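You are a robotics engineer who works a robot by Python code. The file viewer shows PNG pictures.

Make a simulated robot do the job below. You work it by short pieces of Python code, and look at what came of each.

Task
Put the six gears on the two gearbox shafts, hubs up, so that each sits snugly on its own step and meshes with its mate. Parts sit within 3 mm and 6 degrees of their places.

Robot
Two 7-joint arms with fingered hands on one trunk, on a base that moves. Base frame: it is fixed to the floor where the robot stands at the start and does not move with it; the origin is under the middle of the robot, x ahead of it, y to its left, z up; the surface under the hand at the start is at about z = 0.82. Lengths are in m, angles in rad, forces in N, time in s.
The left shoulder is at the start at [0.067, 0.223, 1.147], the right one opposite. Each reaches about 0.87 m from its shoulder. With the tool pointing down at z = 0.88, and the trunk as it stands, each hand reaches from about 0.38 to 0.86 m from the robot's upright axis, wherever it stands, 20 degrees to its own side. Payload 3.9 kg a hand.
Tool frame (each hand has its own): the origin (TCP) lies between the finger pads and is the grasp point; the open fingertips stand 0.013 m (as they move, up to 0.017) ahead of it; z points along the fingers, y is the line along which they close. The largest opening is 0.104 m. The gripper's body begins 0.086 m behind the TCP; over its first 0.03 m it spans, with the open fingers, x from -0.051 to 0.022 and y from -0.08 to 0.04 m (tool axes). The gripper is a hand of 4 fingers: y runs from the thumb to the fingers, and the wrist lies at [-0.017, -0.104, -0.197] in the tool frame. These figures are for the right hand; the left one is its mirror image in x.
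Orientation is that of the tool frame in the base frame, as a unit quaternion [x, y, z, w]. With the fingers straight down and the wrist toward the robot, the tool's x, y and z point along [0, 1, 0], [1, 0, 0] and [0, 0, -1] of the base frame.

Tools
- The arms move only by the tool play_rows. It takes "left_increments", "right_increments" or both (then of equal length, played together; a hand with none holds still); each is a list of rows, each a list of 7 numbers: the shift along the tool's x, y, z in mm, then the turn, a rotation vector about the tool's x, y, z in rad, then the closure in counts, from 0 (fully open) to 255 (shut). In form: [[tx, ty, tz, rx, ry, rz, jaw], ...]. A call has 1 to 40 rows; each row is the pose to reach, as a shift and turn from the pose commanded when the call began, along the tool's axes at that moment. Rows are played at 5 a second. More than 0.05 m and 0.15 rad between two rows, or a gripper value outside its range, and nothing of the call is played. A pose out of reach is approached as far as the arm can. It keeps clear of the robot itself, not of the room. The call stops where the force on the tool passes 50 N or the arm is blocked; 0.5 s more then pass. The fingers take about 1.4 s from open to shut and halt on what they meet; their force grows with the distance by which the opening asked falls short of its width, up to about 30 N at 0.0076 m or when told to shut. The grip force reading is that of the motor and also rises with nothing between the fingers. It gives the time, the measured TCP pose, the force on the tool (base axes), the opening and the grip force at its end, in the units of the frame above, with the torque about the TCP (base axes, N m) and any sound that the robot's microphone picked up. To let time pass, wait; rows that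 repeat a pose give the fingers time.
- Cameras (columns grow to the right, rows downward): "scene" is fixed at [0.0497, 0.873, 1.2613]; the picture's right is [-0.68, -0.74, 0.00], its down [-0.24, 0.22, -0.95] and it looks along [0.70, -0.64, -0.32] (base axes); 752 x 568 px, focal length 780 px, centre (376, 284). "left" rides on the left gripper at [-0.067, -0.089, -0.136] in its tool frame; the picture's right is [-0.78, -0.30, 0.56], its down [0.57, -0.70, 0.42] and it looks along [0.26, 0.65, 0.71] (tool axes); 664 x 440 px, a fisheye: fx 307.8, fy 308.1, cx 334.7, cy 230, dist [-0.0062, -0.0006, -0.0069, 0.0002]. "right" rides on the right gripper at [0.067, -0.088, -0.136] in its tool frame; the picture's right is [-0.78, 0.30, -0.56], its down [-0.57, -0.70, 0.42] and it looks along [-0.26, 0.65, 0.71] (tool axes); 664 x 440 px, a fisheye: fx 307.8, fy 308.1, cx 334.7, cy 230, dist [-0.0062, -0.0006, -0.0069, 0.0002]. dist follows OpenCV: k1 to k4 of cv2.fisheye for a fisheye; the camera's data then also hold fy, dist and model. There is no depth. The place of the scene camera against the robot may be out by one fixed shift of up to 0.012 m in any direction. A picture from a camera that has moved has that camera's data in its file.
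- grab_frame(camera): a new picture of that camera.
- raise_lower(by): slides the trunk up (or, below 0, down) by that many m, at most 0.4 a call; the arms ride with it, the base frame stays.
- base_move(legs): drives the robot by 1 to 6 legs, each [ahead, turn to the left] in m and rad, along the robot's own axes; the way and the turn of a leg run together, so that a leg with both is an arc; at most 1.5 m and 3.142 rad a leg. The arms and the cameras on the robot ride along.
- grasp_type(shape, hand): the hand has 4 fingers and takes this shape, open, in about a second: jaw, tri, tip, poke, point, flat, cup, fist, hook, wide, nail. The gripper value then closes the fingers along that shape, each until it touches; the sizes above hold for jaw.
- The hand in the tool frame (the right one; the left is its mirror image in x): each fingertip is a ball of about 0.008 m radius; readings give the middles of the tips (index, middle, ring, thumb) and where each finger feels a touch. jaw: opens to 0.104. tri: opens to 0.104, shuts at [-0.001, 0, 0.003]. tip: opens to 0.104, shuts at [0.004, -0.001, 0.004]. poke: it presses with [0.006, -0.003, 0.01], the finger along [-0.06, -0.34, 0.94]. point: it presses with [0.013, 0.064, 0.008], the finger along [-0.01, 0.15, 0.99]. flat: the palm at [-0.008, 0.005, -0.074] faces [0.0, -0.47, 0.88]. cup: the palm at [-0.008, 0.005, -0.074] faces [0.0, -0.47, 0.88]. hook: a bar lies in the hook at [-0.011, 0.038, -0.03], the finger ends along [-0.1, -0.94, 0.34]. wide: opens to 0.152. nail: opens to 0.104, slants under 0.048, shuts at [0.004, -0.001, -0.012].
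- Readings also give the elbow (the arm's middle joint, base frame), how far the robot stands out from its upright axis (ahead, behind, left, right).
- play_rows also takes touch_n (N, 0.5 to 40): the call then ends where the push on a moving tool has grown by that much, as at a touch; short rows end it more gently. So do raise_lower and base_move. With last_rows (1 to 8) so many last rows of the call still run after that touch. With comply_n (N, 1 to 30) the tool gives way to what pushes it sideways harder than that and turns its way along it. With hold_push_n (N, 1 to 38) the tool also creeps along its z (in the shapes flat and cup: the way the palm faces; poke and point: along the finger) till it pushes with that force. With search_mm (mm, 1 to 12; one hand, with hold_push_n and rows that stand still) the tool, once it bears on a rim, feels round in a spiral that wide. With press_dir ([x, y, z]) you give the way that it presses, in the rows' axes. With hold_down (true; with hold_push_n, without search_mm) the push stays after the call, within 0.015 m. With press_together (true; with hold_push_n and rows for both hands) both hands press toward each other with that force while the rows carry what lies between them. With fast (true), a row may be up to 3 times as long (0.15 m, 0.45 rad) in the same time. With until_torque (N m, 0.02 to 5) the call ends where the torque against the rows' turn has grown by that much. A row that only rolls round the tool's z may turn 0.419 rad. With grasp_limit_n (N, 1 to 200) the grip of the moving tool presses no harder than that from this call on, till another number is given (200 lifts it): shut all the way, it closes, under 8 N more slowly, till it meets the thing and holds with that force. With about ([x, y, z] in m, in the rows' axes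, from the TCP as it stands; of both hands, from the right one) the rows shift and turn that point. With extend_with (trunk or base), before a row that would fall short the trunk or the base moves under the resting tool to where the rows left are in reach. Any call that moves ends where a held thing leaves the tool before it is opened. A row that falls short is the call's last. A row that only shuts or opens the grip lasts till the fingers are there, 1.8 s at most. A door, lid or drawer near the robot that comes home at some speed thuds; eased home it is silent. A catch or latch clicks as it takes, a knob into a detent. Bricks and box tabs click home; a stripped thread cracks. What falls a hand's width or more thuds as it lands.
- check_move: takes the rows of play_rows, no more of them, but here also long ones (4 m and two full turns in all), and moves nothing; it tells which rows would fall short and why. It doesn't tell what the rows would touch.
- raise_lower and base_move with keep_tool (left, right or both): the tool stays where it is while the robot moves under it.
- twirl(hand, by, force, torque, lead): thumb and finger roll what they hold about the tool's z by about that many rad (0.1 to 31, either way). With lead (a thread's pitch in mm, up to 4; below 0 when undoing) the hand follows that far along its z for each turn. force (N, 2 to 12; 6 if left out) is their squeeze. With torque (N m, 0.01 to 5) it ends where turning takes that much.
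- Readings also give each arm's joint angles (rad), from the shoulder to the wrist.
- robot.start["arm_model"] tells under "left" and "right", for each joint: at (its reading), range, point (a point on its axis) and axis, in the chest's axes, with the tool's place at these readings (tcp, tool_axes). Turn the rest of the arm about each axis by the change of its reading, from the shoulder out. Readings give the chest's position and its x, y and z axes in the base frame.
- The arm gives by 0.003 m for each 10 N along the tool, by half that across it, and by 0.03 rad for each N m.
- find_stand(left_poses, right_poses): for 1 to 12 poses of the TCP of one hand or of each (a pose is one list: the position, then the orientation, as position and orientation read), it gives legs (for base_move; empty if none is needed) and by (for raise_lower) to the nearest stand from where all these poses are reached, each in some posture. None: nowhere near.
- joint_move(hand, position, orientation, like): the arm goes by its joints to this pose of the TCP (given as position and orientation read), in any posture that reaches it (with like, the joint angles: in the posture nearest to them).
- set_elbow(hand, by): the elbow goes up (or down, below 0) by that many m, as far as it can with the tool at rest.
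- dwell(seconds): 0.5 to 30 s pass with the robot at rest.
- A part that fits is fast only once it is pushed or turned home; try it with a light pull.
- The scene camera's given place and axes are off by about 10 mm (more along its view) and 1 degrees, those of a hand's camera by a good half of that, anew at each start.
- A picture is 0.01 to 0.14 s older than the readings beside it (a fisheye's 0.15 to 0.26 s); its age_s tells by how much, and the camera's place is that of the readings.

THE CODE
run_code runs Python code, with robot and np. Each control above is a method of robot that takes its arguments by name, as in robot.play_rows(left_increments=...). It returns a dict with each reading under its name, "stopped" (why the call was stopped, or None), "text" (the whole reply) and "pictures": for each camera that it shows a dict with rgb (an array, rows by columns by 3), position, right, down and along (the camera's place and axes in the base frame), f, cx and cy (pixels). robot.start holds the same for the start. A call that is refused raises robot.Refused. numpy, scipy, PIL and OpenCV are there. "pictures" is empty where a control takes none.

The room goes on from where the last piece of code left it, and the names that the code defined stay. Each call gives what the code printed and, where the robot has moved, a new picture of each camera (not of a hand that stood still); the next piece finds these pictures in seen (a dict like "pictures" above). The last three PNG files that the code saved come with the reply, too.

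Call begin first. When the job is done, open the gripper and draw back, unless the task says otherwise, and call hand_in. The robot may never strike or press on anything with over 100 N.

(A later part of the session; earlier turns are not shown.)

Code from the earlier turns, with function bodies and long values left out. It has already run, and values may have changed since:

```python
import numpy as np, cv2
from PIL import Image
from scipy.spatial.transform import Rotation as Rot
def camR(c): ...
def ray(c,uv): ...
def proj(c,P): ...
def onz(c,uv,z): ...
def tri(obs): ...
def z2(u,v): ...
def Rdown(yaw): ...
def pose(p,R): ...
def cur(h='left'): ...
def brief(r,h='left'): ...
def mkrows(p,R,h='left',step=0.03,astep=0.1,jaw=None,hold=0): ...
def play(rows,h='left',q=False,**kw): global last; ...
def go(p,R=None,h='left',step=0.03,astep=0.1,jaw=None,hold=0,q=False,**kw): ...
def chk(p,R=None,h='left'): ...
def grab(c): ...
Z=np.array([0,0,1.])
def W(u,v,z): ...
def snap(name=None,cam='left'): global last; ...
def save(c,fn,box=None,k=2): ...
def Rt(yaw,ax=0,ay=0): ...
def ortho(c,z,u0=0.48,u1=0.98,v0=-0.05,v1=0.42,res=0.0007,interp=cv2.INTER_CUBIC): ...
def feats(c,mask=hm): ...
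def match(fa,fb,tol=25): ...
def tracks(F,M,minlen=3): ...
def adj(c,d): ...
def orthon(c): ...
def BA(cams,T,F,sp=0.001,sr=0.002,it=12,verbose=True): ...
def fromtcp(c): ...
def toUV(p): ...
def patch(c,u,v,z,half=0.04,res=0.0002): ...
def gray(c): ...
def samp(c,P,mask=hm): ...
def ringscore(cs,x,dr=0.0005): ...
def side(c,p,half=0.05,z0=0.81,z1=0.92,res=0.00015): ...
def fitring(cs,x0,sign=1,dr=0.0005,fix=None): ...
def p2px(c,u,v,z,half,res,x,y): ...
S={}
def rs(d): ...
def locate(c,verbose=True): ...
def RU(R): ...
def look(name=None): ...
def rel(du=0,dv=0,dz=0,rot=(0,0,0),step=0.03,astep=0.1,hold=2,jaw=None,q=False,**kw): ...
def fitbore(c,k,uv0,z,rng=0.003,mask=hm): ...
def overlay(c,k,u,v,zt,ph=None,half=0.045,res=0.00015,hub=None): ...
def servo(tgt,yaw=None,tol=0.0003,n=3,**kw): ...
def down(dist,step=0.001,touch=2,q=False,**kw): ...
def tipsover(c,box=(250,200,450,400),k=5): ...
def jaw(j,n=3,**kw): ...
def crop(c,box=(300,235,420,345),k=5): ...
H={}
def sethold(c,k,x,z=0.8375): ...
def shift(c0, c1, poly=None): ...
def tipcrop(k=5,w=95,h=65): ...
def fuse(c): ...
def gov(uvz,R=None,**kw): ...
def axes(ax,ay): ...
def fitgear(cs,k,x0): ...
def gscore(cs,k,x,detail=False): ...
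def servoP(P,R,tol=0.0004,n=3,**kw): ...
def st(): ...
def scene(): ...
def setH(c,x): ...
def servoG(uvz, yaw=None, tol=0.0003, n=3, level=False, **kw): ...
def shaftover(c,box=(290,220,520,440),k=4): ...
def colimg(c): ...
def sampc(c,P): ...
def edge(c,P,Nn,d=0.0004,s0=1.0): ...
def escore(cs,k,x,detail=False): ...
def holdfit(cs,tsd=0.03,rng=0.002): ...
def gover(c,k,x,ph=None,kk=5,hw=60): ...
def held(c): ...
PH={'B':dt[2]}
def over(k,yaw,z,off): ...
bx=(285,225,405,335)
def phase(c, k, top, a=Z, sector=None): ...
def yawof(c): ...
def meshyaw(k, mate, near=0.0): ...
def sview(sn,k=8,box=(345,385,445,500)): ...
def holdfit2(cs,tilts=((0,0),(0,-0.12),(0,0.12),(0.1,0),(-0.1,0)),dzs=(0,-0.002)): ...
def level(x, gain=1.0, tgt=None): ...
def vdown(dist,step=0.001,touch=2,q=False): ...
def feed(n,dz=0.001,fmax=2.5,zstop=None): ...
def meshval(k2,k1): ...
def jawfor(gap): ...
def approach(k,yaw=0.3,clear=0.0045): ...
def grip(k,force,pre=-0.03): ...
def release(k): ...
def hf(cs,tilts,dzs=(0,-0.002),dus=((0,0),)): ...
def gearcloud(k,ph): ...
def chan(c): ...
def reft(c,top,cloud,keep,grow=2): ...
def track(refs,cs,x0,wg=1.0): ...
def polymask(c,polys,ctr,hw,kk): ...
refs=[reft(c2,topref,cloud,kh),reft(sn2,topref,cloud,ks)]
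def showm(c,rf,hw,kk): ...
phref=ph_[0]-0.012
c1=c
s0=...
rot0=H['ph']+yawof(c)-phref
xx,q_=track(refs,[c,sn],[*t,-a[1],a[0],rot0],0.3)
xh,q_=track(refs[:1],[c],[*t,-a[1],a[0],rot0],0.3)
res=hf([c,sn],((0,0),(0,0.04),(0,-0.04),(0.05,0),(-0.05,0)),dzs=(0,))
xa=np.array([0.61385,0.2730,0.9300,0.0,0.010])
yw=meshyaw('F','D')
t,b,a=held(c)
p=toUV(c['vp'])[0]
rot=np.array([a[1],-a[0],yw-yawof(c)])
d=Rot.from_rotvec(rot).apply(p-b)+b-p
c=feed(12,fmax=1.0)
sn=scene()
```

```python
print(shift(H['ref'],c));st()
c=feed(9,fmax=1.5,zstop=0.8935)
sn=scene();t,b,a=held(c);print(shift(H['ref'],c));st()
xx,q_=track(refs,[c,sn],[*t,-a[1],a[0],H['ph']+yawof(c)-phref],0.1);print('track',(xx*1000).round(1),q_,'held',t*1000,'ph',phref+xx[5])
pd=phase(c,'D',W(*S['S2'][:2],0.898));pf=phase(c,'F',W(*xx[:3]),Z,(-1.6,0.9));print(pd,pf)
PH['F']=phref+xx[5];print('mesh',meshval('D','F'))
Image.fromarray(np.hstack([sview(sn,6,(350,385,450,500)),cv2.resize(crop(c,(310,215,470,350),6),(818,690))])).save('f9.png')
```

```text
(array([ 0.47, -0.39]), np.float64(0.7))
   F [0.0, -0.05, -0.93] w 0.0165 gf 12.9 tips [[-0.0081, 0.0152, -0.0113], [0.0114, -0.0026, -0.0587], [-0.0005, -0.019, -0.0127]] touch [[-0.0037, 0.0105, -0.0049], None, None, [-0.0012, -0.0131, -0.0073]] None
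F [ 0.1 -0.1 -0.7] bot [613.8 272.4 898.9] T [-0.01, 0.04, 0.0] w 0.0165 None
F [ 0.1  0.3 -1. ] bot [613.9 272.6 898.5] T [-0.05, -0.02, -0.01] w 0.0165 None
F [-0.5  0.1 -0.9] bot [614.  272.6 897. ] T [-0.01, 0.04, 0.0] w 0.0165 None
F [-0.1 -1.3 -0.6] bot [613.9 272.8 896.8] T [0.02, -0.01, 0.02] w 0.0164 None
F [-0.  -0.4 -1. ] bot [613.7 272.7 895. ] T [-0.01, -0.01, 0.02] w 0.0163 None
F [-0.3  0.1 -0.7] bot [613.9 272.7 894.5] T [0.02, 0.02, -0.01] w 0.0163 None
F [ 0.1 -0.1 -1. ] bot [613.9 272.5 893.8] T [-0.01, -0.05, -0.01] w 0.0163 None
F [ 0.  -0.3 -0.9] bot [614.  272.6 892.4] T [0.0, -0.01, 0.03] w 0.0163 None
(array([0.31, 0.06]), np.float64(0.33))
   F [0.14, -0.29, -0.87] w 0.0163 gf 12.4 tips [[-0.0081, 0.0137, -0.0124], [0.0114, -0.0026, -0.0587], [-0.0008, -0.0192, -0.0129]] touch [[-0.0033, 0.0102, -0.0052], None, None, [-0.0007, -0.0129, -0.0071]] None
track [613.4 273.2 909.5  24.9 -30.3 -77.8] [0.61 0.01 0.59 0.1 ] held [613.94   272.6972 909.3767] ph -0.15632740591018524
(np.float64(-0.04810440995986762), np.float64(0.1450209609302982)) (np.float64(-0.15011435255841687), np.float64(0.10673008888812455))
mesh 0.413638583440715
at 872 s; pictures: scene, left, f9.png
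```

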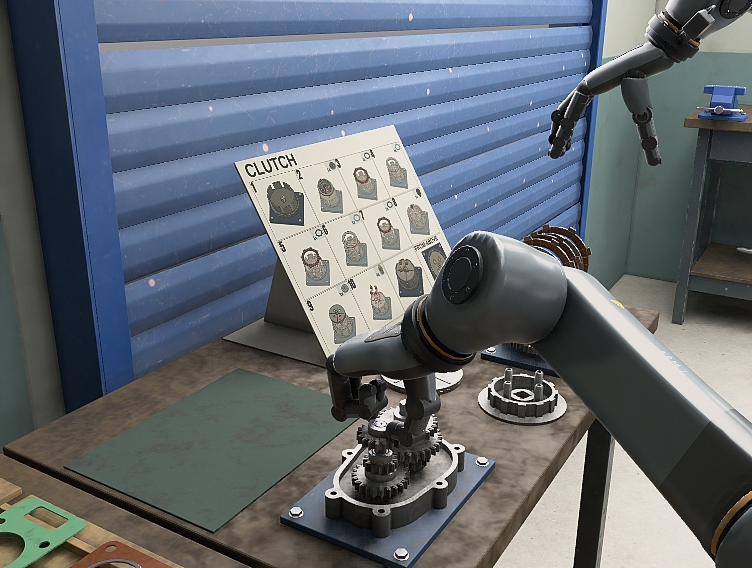

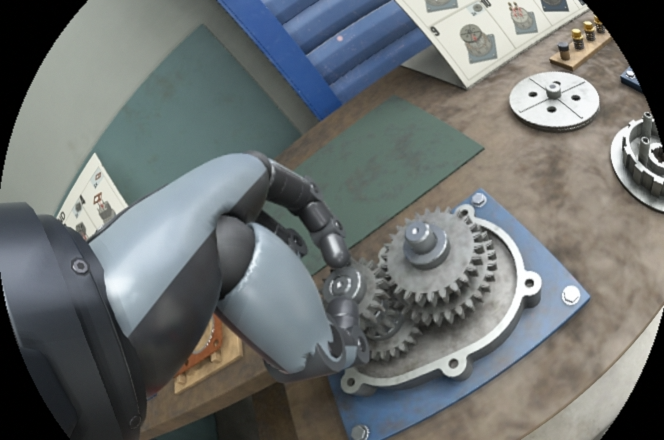

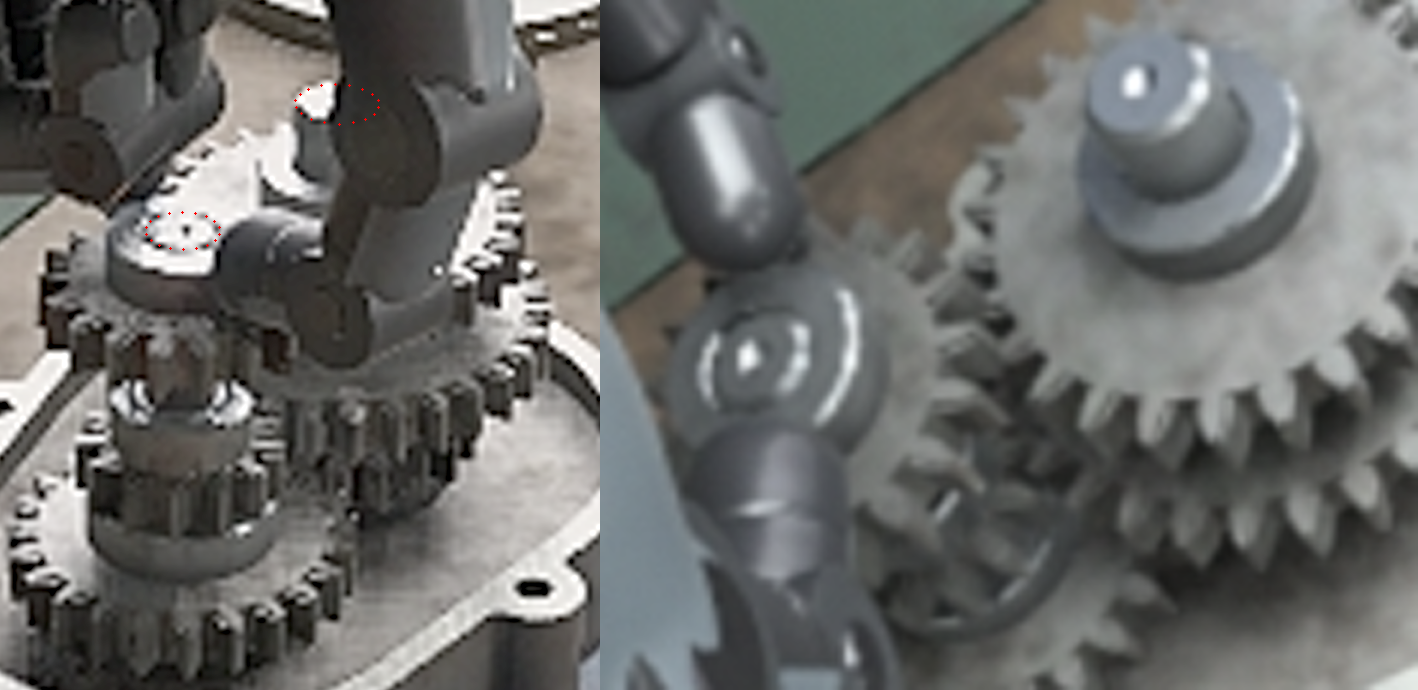

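```python
p=toUV(c['vp'])[0];rot=np.array([0,0,-0.023]);d=Rot.from_rotvec(rot).apply(p-b)+b-p
rel(*d,rot=rot,astep=0.012,hold=4,q=True);st()
c=feed(15,fmax=2.0)
sn=scene();st()
Image.fromarray(np.hstack([sview(sn,6,(350,385,450,500)),cv2.resize(crop(c,(310,215,470,350),6),(818,690))])).save('f10.png')
```

```text
F [-0.63, 0.05, -0.99] w 0.0163 gf 13.5 tips [[-0.0081, 0.0137, -0.0124], [0.0114, -0.0026, -0.0587], [-0.0008, -0.0192, -0.0129]] touch [[-0.0026, 0.0099, -0.0048], None, None, [-0.0014, -0.0128, -0.0071]] None
F [-0.5  0.  -1.1] bot [614.  272.5 891.8] T [-0.01, 0.01, 0.0] w 0.0163 None
F [-0.5 -0.4 -1. ] bot [613.9 272.5 890. ] T [0.02, 0.0, 0.0] w 0.0163 None
F [-0.6  0.  -0.8] bot [614.  272.6 889.7] T [0.01, 0.03, 0.01] w 0.0163 None
F [-0.8  0.2 -0.8] bot [614.  272.5 888. ] T [0.03, 0.02, -0.01] w 0.0163 None
F [ 0.5  0.2 -0.7] bot [613.7 272.9 887.3] T [0.0, -0.03, 0.01] w 0.0163 None
F [-0.2  0.2 -1. ] bot [613.7 272.9 885.9] T [-0.03, 0.01, -0.02] w 0.0163 None
F [ 0.4  0.2 -0.9] bot [613.7 272.7 885. ] T [-0.01, 0.01, -0.02] w 0.0163 None
F [-0.8 -0.7 -0.8] bot [613.9 272.7 884.4] T [0.01, -0.02, -0.02] w 0.0171 None
F [ 1.1  0.7 -0.9] bot [613.6 272.4 882.7] T [-0.02, -0.01, 0.04] w 0.017 None
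F [-0.3 -0.2 -0.8] bot [613.7 272.5 882.2] T [0.0, -0.01, 0.01] w 0.017 None
F [-0.7 -0.2 -0.9] bot [613.8 272.4 881.4] T [-0.02, -0.01, 0.0] w 0.017 None
F [-0.4 -0.   1.2] bot [613.8 272.4 880.9] T [-0.01, 0.03, 0.01] w 0.0176 None
F [-0.  -0.2  2.4] bot [613.7 272.3 880.5] T [-0.01, 0.01, -0.02] w 0.0178 None
   F [0.04, -0.21, 2.35] w 0.0178 gf 12.9 tips [[-0.0091, 0.0148, -0.012], [0.0114, -0.0026, -0.0587], [-0.0005, -0.0194, -0.0129]] touch [[-0.0037, 0.0095, -0.0058], None, None, [-0.0011, -0.0132, -0.0073]] None
at 888 s; pictures: scene, left, f10.png
```

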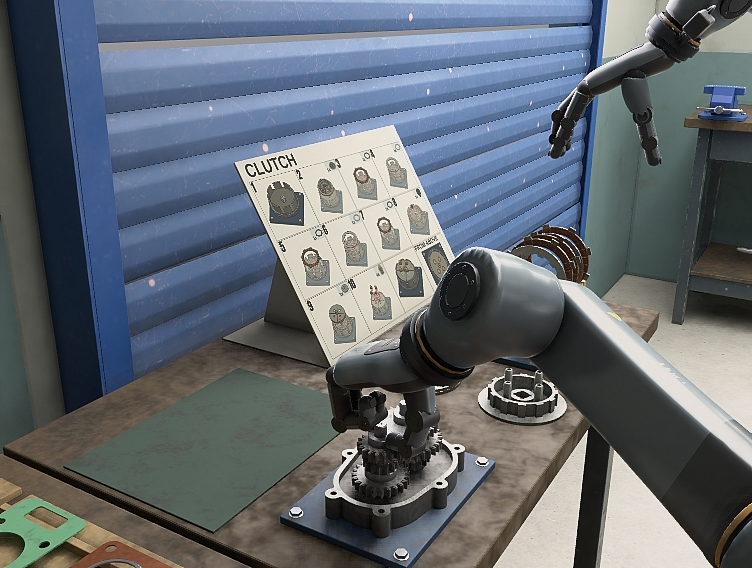

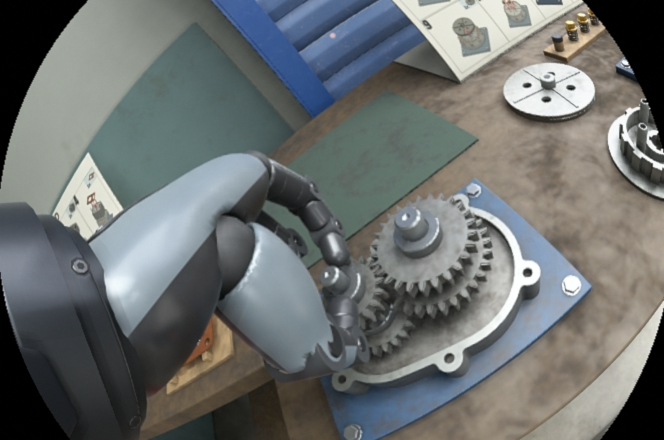

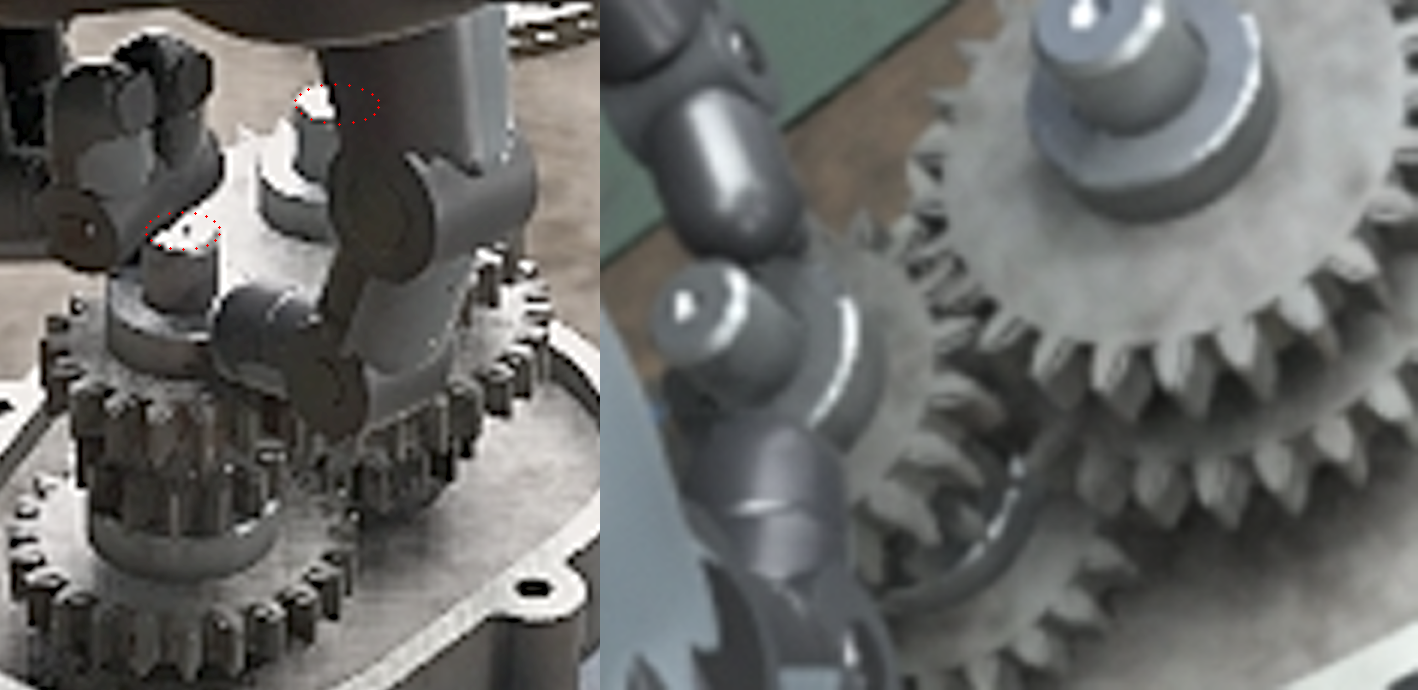

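```python
c,sn=release('F');st()
for k_,s_ in (('F','S1'),('D','S2')):
    xf,dt=fitgear([c,sn],k_,[*S[s_][:2],0.8985,0,0]);p_=phase(c,k_,W(*S[s_][:2],0.898));PH[k_]=p_[0];print(k_,(xf*1000).round(1),dt,p_)
print('mesh',meshval('D','F'))
Image.fromarray(patch(c,0.6125,0.245,0.890,half=0.065,res=0.00015)).save('g1.png')
Image.fromarray(sview(sn,8,(340,385,460,515))).save('g2.png')
```

```text
t 890.1 stop: None | p [0.5074, 0.4459, 0.8924] F [1.1, 0.0, 0.3] T [0.02, 0.0, -0.02] w 0.0313 gf 0.0
  tips [[-0.0086, 0.0214, -0.0126], [0.0107, -0.0031, -0.0463], [0.0297, -0.007, -0.0537], [-0.0002, -0.025, -0.0133]] touch None mF [-0.24, -0.11, 0.17]
t 893.8 stop: None | p [0.5068, 0.4455, 0.9504] F [0.0, -0.4, -0.9] T [0.03, -0.02, 0.0] w 0.0313 gf 0.0
loc: inl 246 / 267 tcp(vis) [644.8345 311.6203 966.9665] read [645.3036 311.9317 965.7   ] rot(vis)-down [ 5.445   1.313  -4.8031]
   F [0.34, 0.29, -0.26] w 0.0313 gf 0.1 tips [[-0.0086, 0.0214, -0.0126], [0.0107, -0.0031, -0.0463], [-0.0002, -0.025, -0.0133]] touch None None
F [613.6 272.7 897.5  -4.5 -10.6] (np.float64(0.29268691827967314), np.float64(0.3271779039049755), np.float64(-0.16712270852463115)) (np.float64(-0.16593770501585758), np.float64(0.1288255000787599))
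D [611.9 222.9 897.9  -6.4  -5.9] (np.float64(0.36101786919719875), np.float64(0.29473143861794493), np.float64(-0.057034790648878966)) (np.float64(-0.05436523926224003), np.float64(0.140051436746975))
mesh 0.488199746579582
at 895 s; pictures: scene, left, g1.png, g2.png
```

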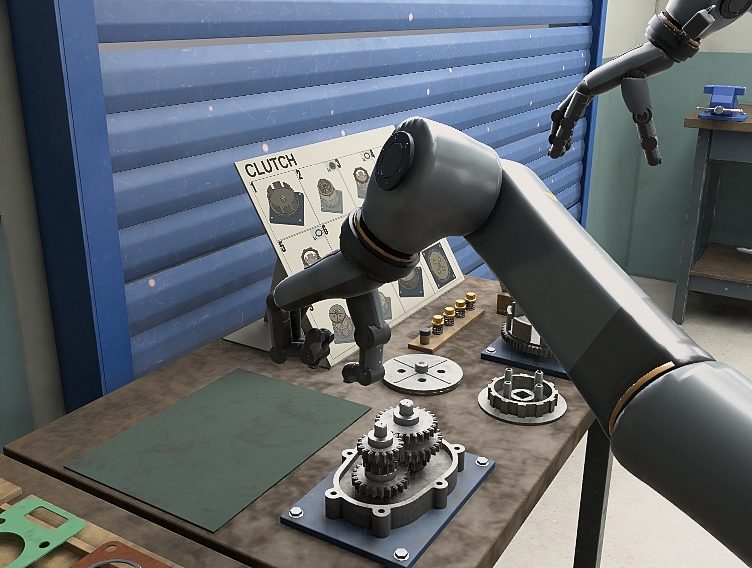

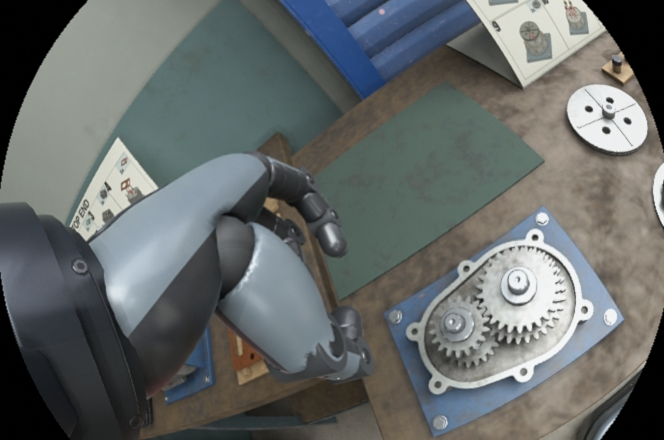

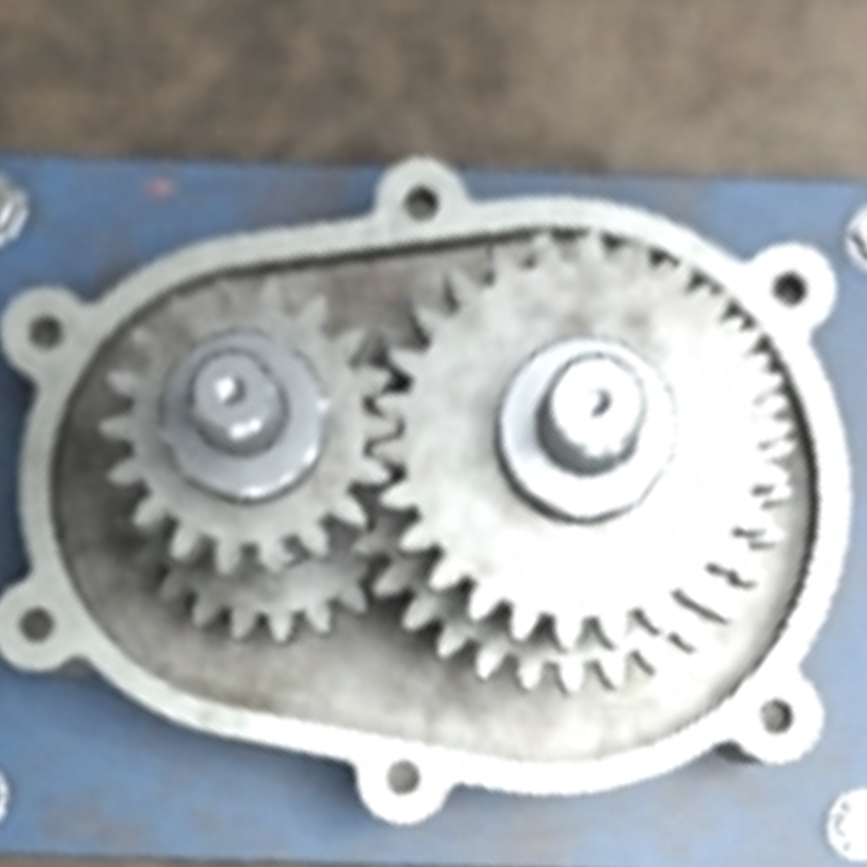

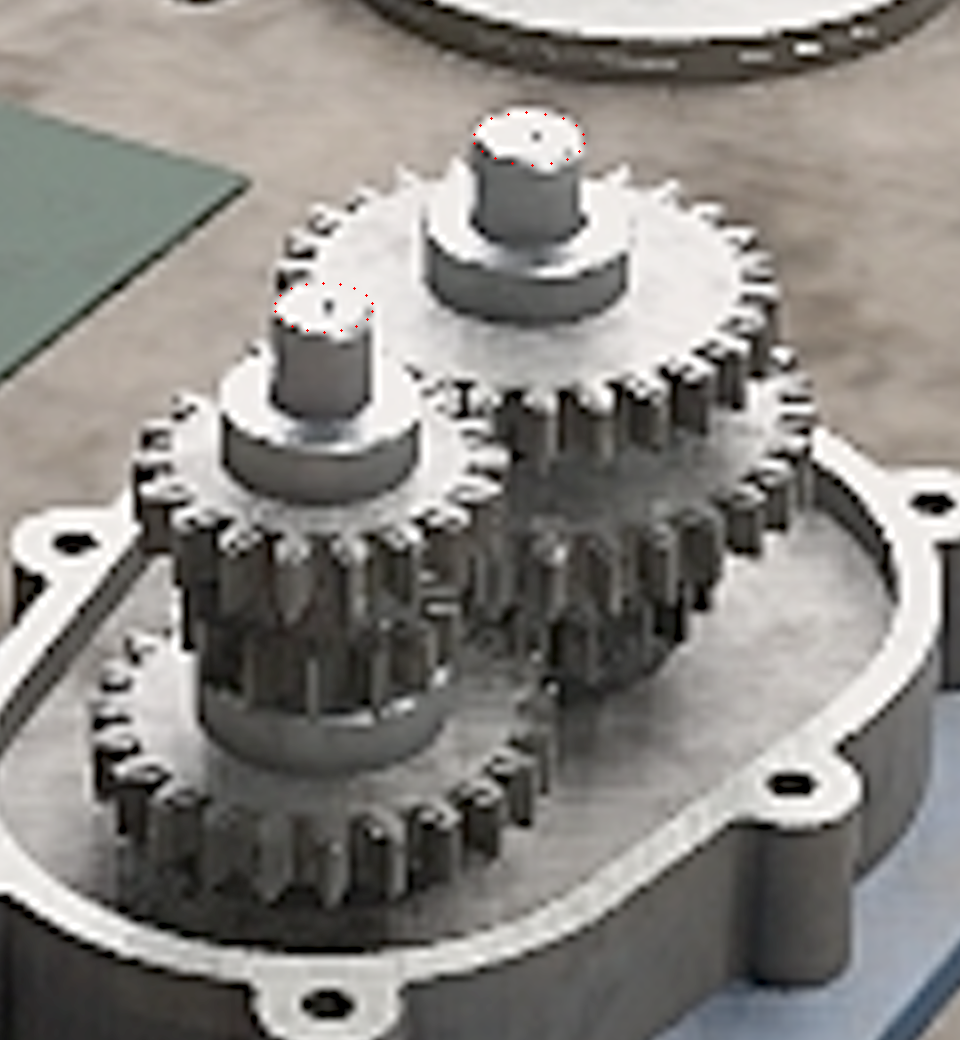

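```python
rel(0,0,0.06,step=0.015,hold=1,q=True)
rel(-0.06,0.06,0.06,step=0.02,jaw=0,hold=6)
r=robot.dwell(seconds=3);print(r['text'][:900])
sn=scene();s0=robot.start['pictures']['scene']['rgb']
Image.fromarray(np.hstack([s0,sn['rgb']])).save('h1.png')
Image.fromarray(sview(sn,8,(340,385,460,515))).save('h2.png')
```

```text
t 898.8 stop: None | p [0.4502, 0.5281, 1.0865] F [-0.2, 0.0, -0.2] T [-0.04, -0.03, -0.02] w 0.1041 gf 0.0
clock: 901.8
left_position: [0.4502, 0.5281, 1.0865]
left_orientation: [0.596, 0.803, 0.001, -0.002]
left_wrist_force: [-0.2, 0.6, 0.4]
left_mean force: [-0.03, -0.16, 0.07]
left_ft_torque: [-0.02, 0.03, 0.02]
left_grip_width: 0.1041
left_grasp_force: 0.0
left_shape: nail
left_fingertips: [[-0.0119, 0.0575, 0.0029], [0.0107, -0.0031, -0.0463], [0.0297, -0.007, -0.0537], [0.0, -0.0601, 0.0012]]
left_joint angles: [0.225, 1.278, 0.269, 2.196, 1.222, -1.604, 0.571]
left_elbow: [0.0591, 0.5418, 1.0805]
right_position: [0.5518, 0.0144, 1.1089]
right_orientation: [0.594, 0.805, 0.0, 0.0]
right_wrist_force: [1.1, 0.5, 0.6]
right_mean force: [0.06, 0.0, -0.18]
right_ft_torque: [0.01, 0.0, 0.0]
right_grip_width: 0.1037
right_grasp_force: 0.1
right_shape: jaw
right_fingertips: [[0.0122, 0.0594, 0.0035], [-0.011, 0.0597, 0.004], [-0.0353, 0.0603, -0.0002], [0.0004, -0.0599, 0.0006]]
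right_joint ang
at 902 s; pictures: scene, left, h1.png, h2.png
```

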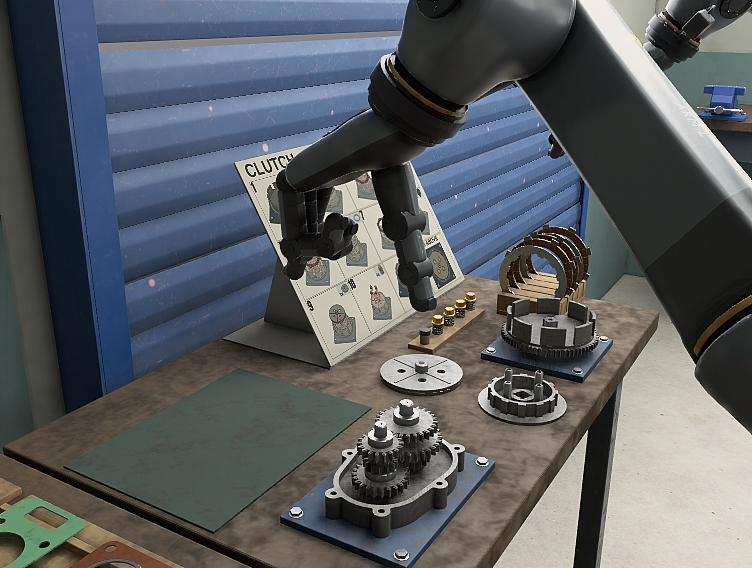

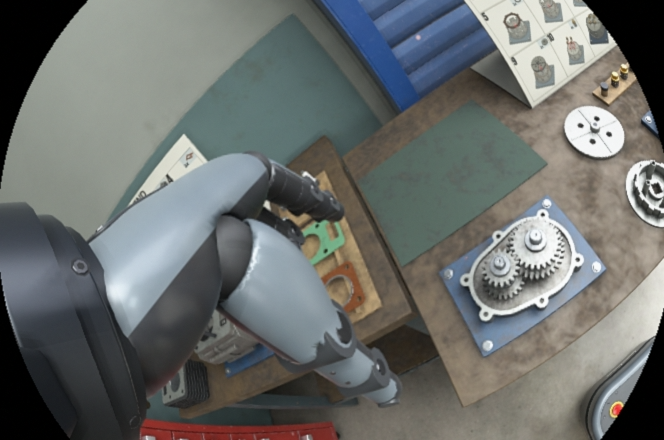

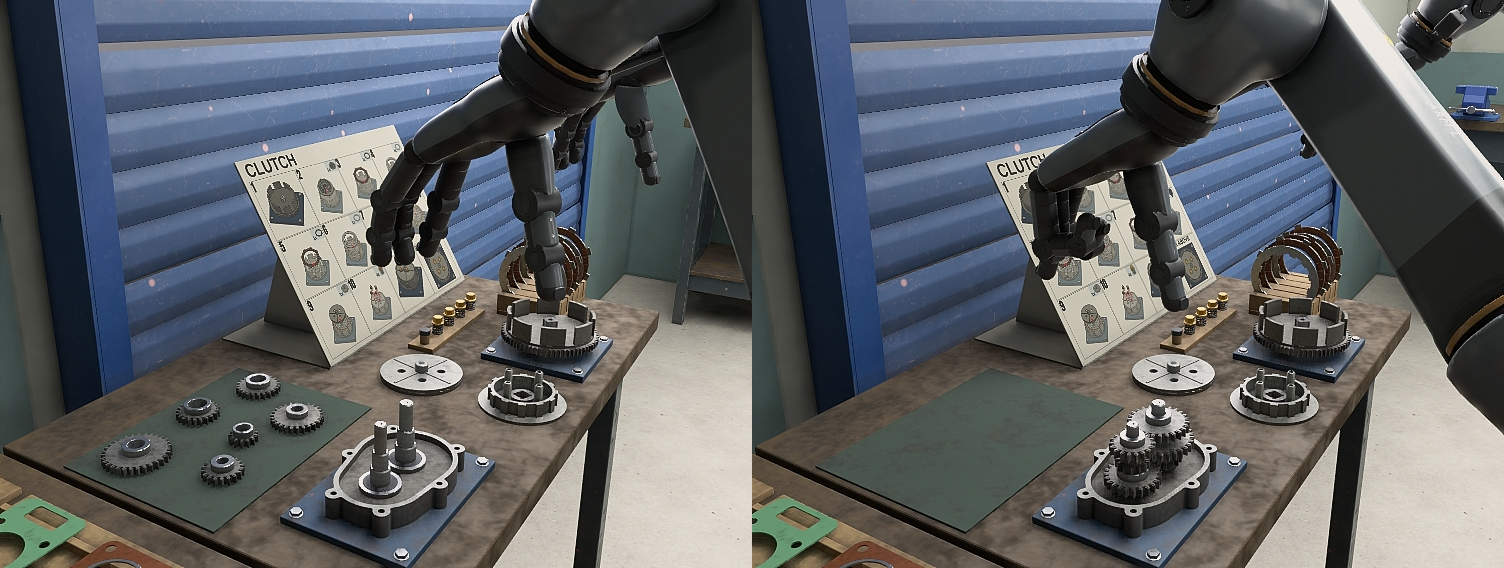

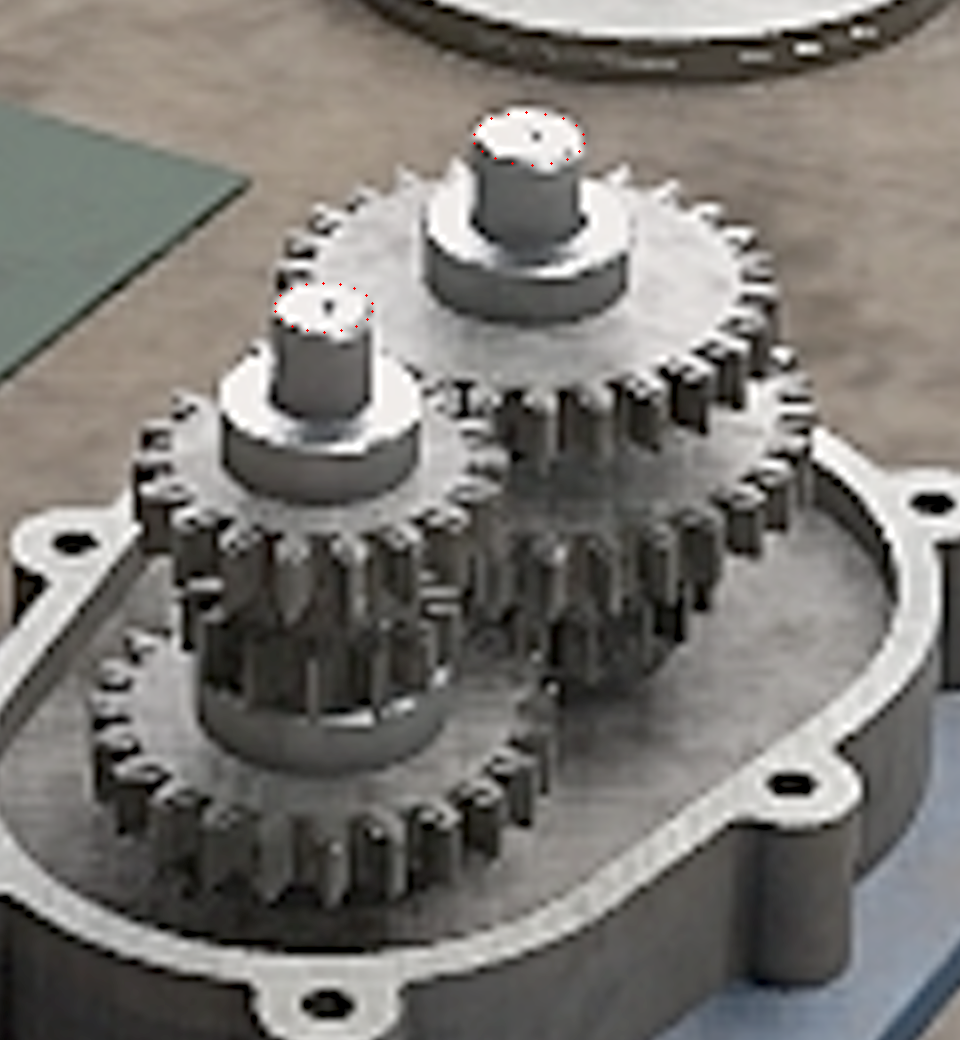

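Request:
hand_in()

```text
Handed in.
```

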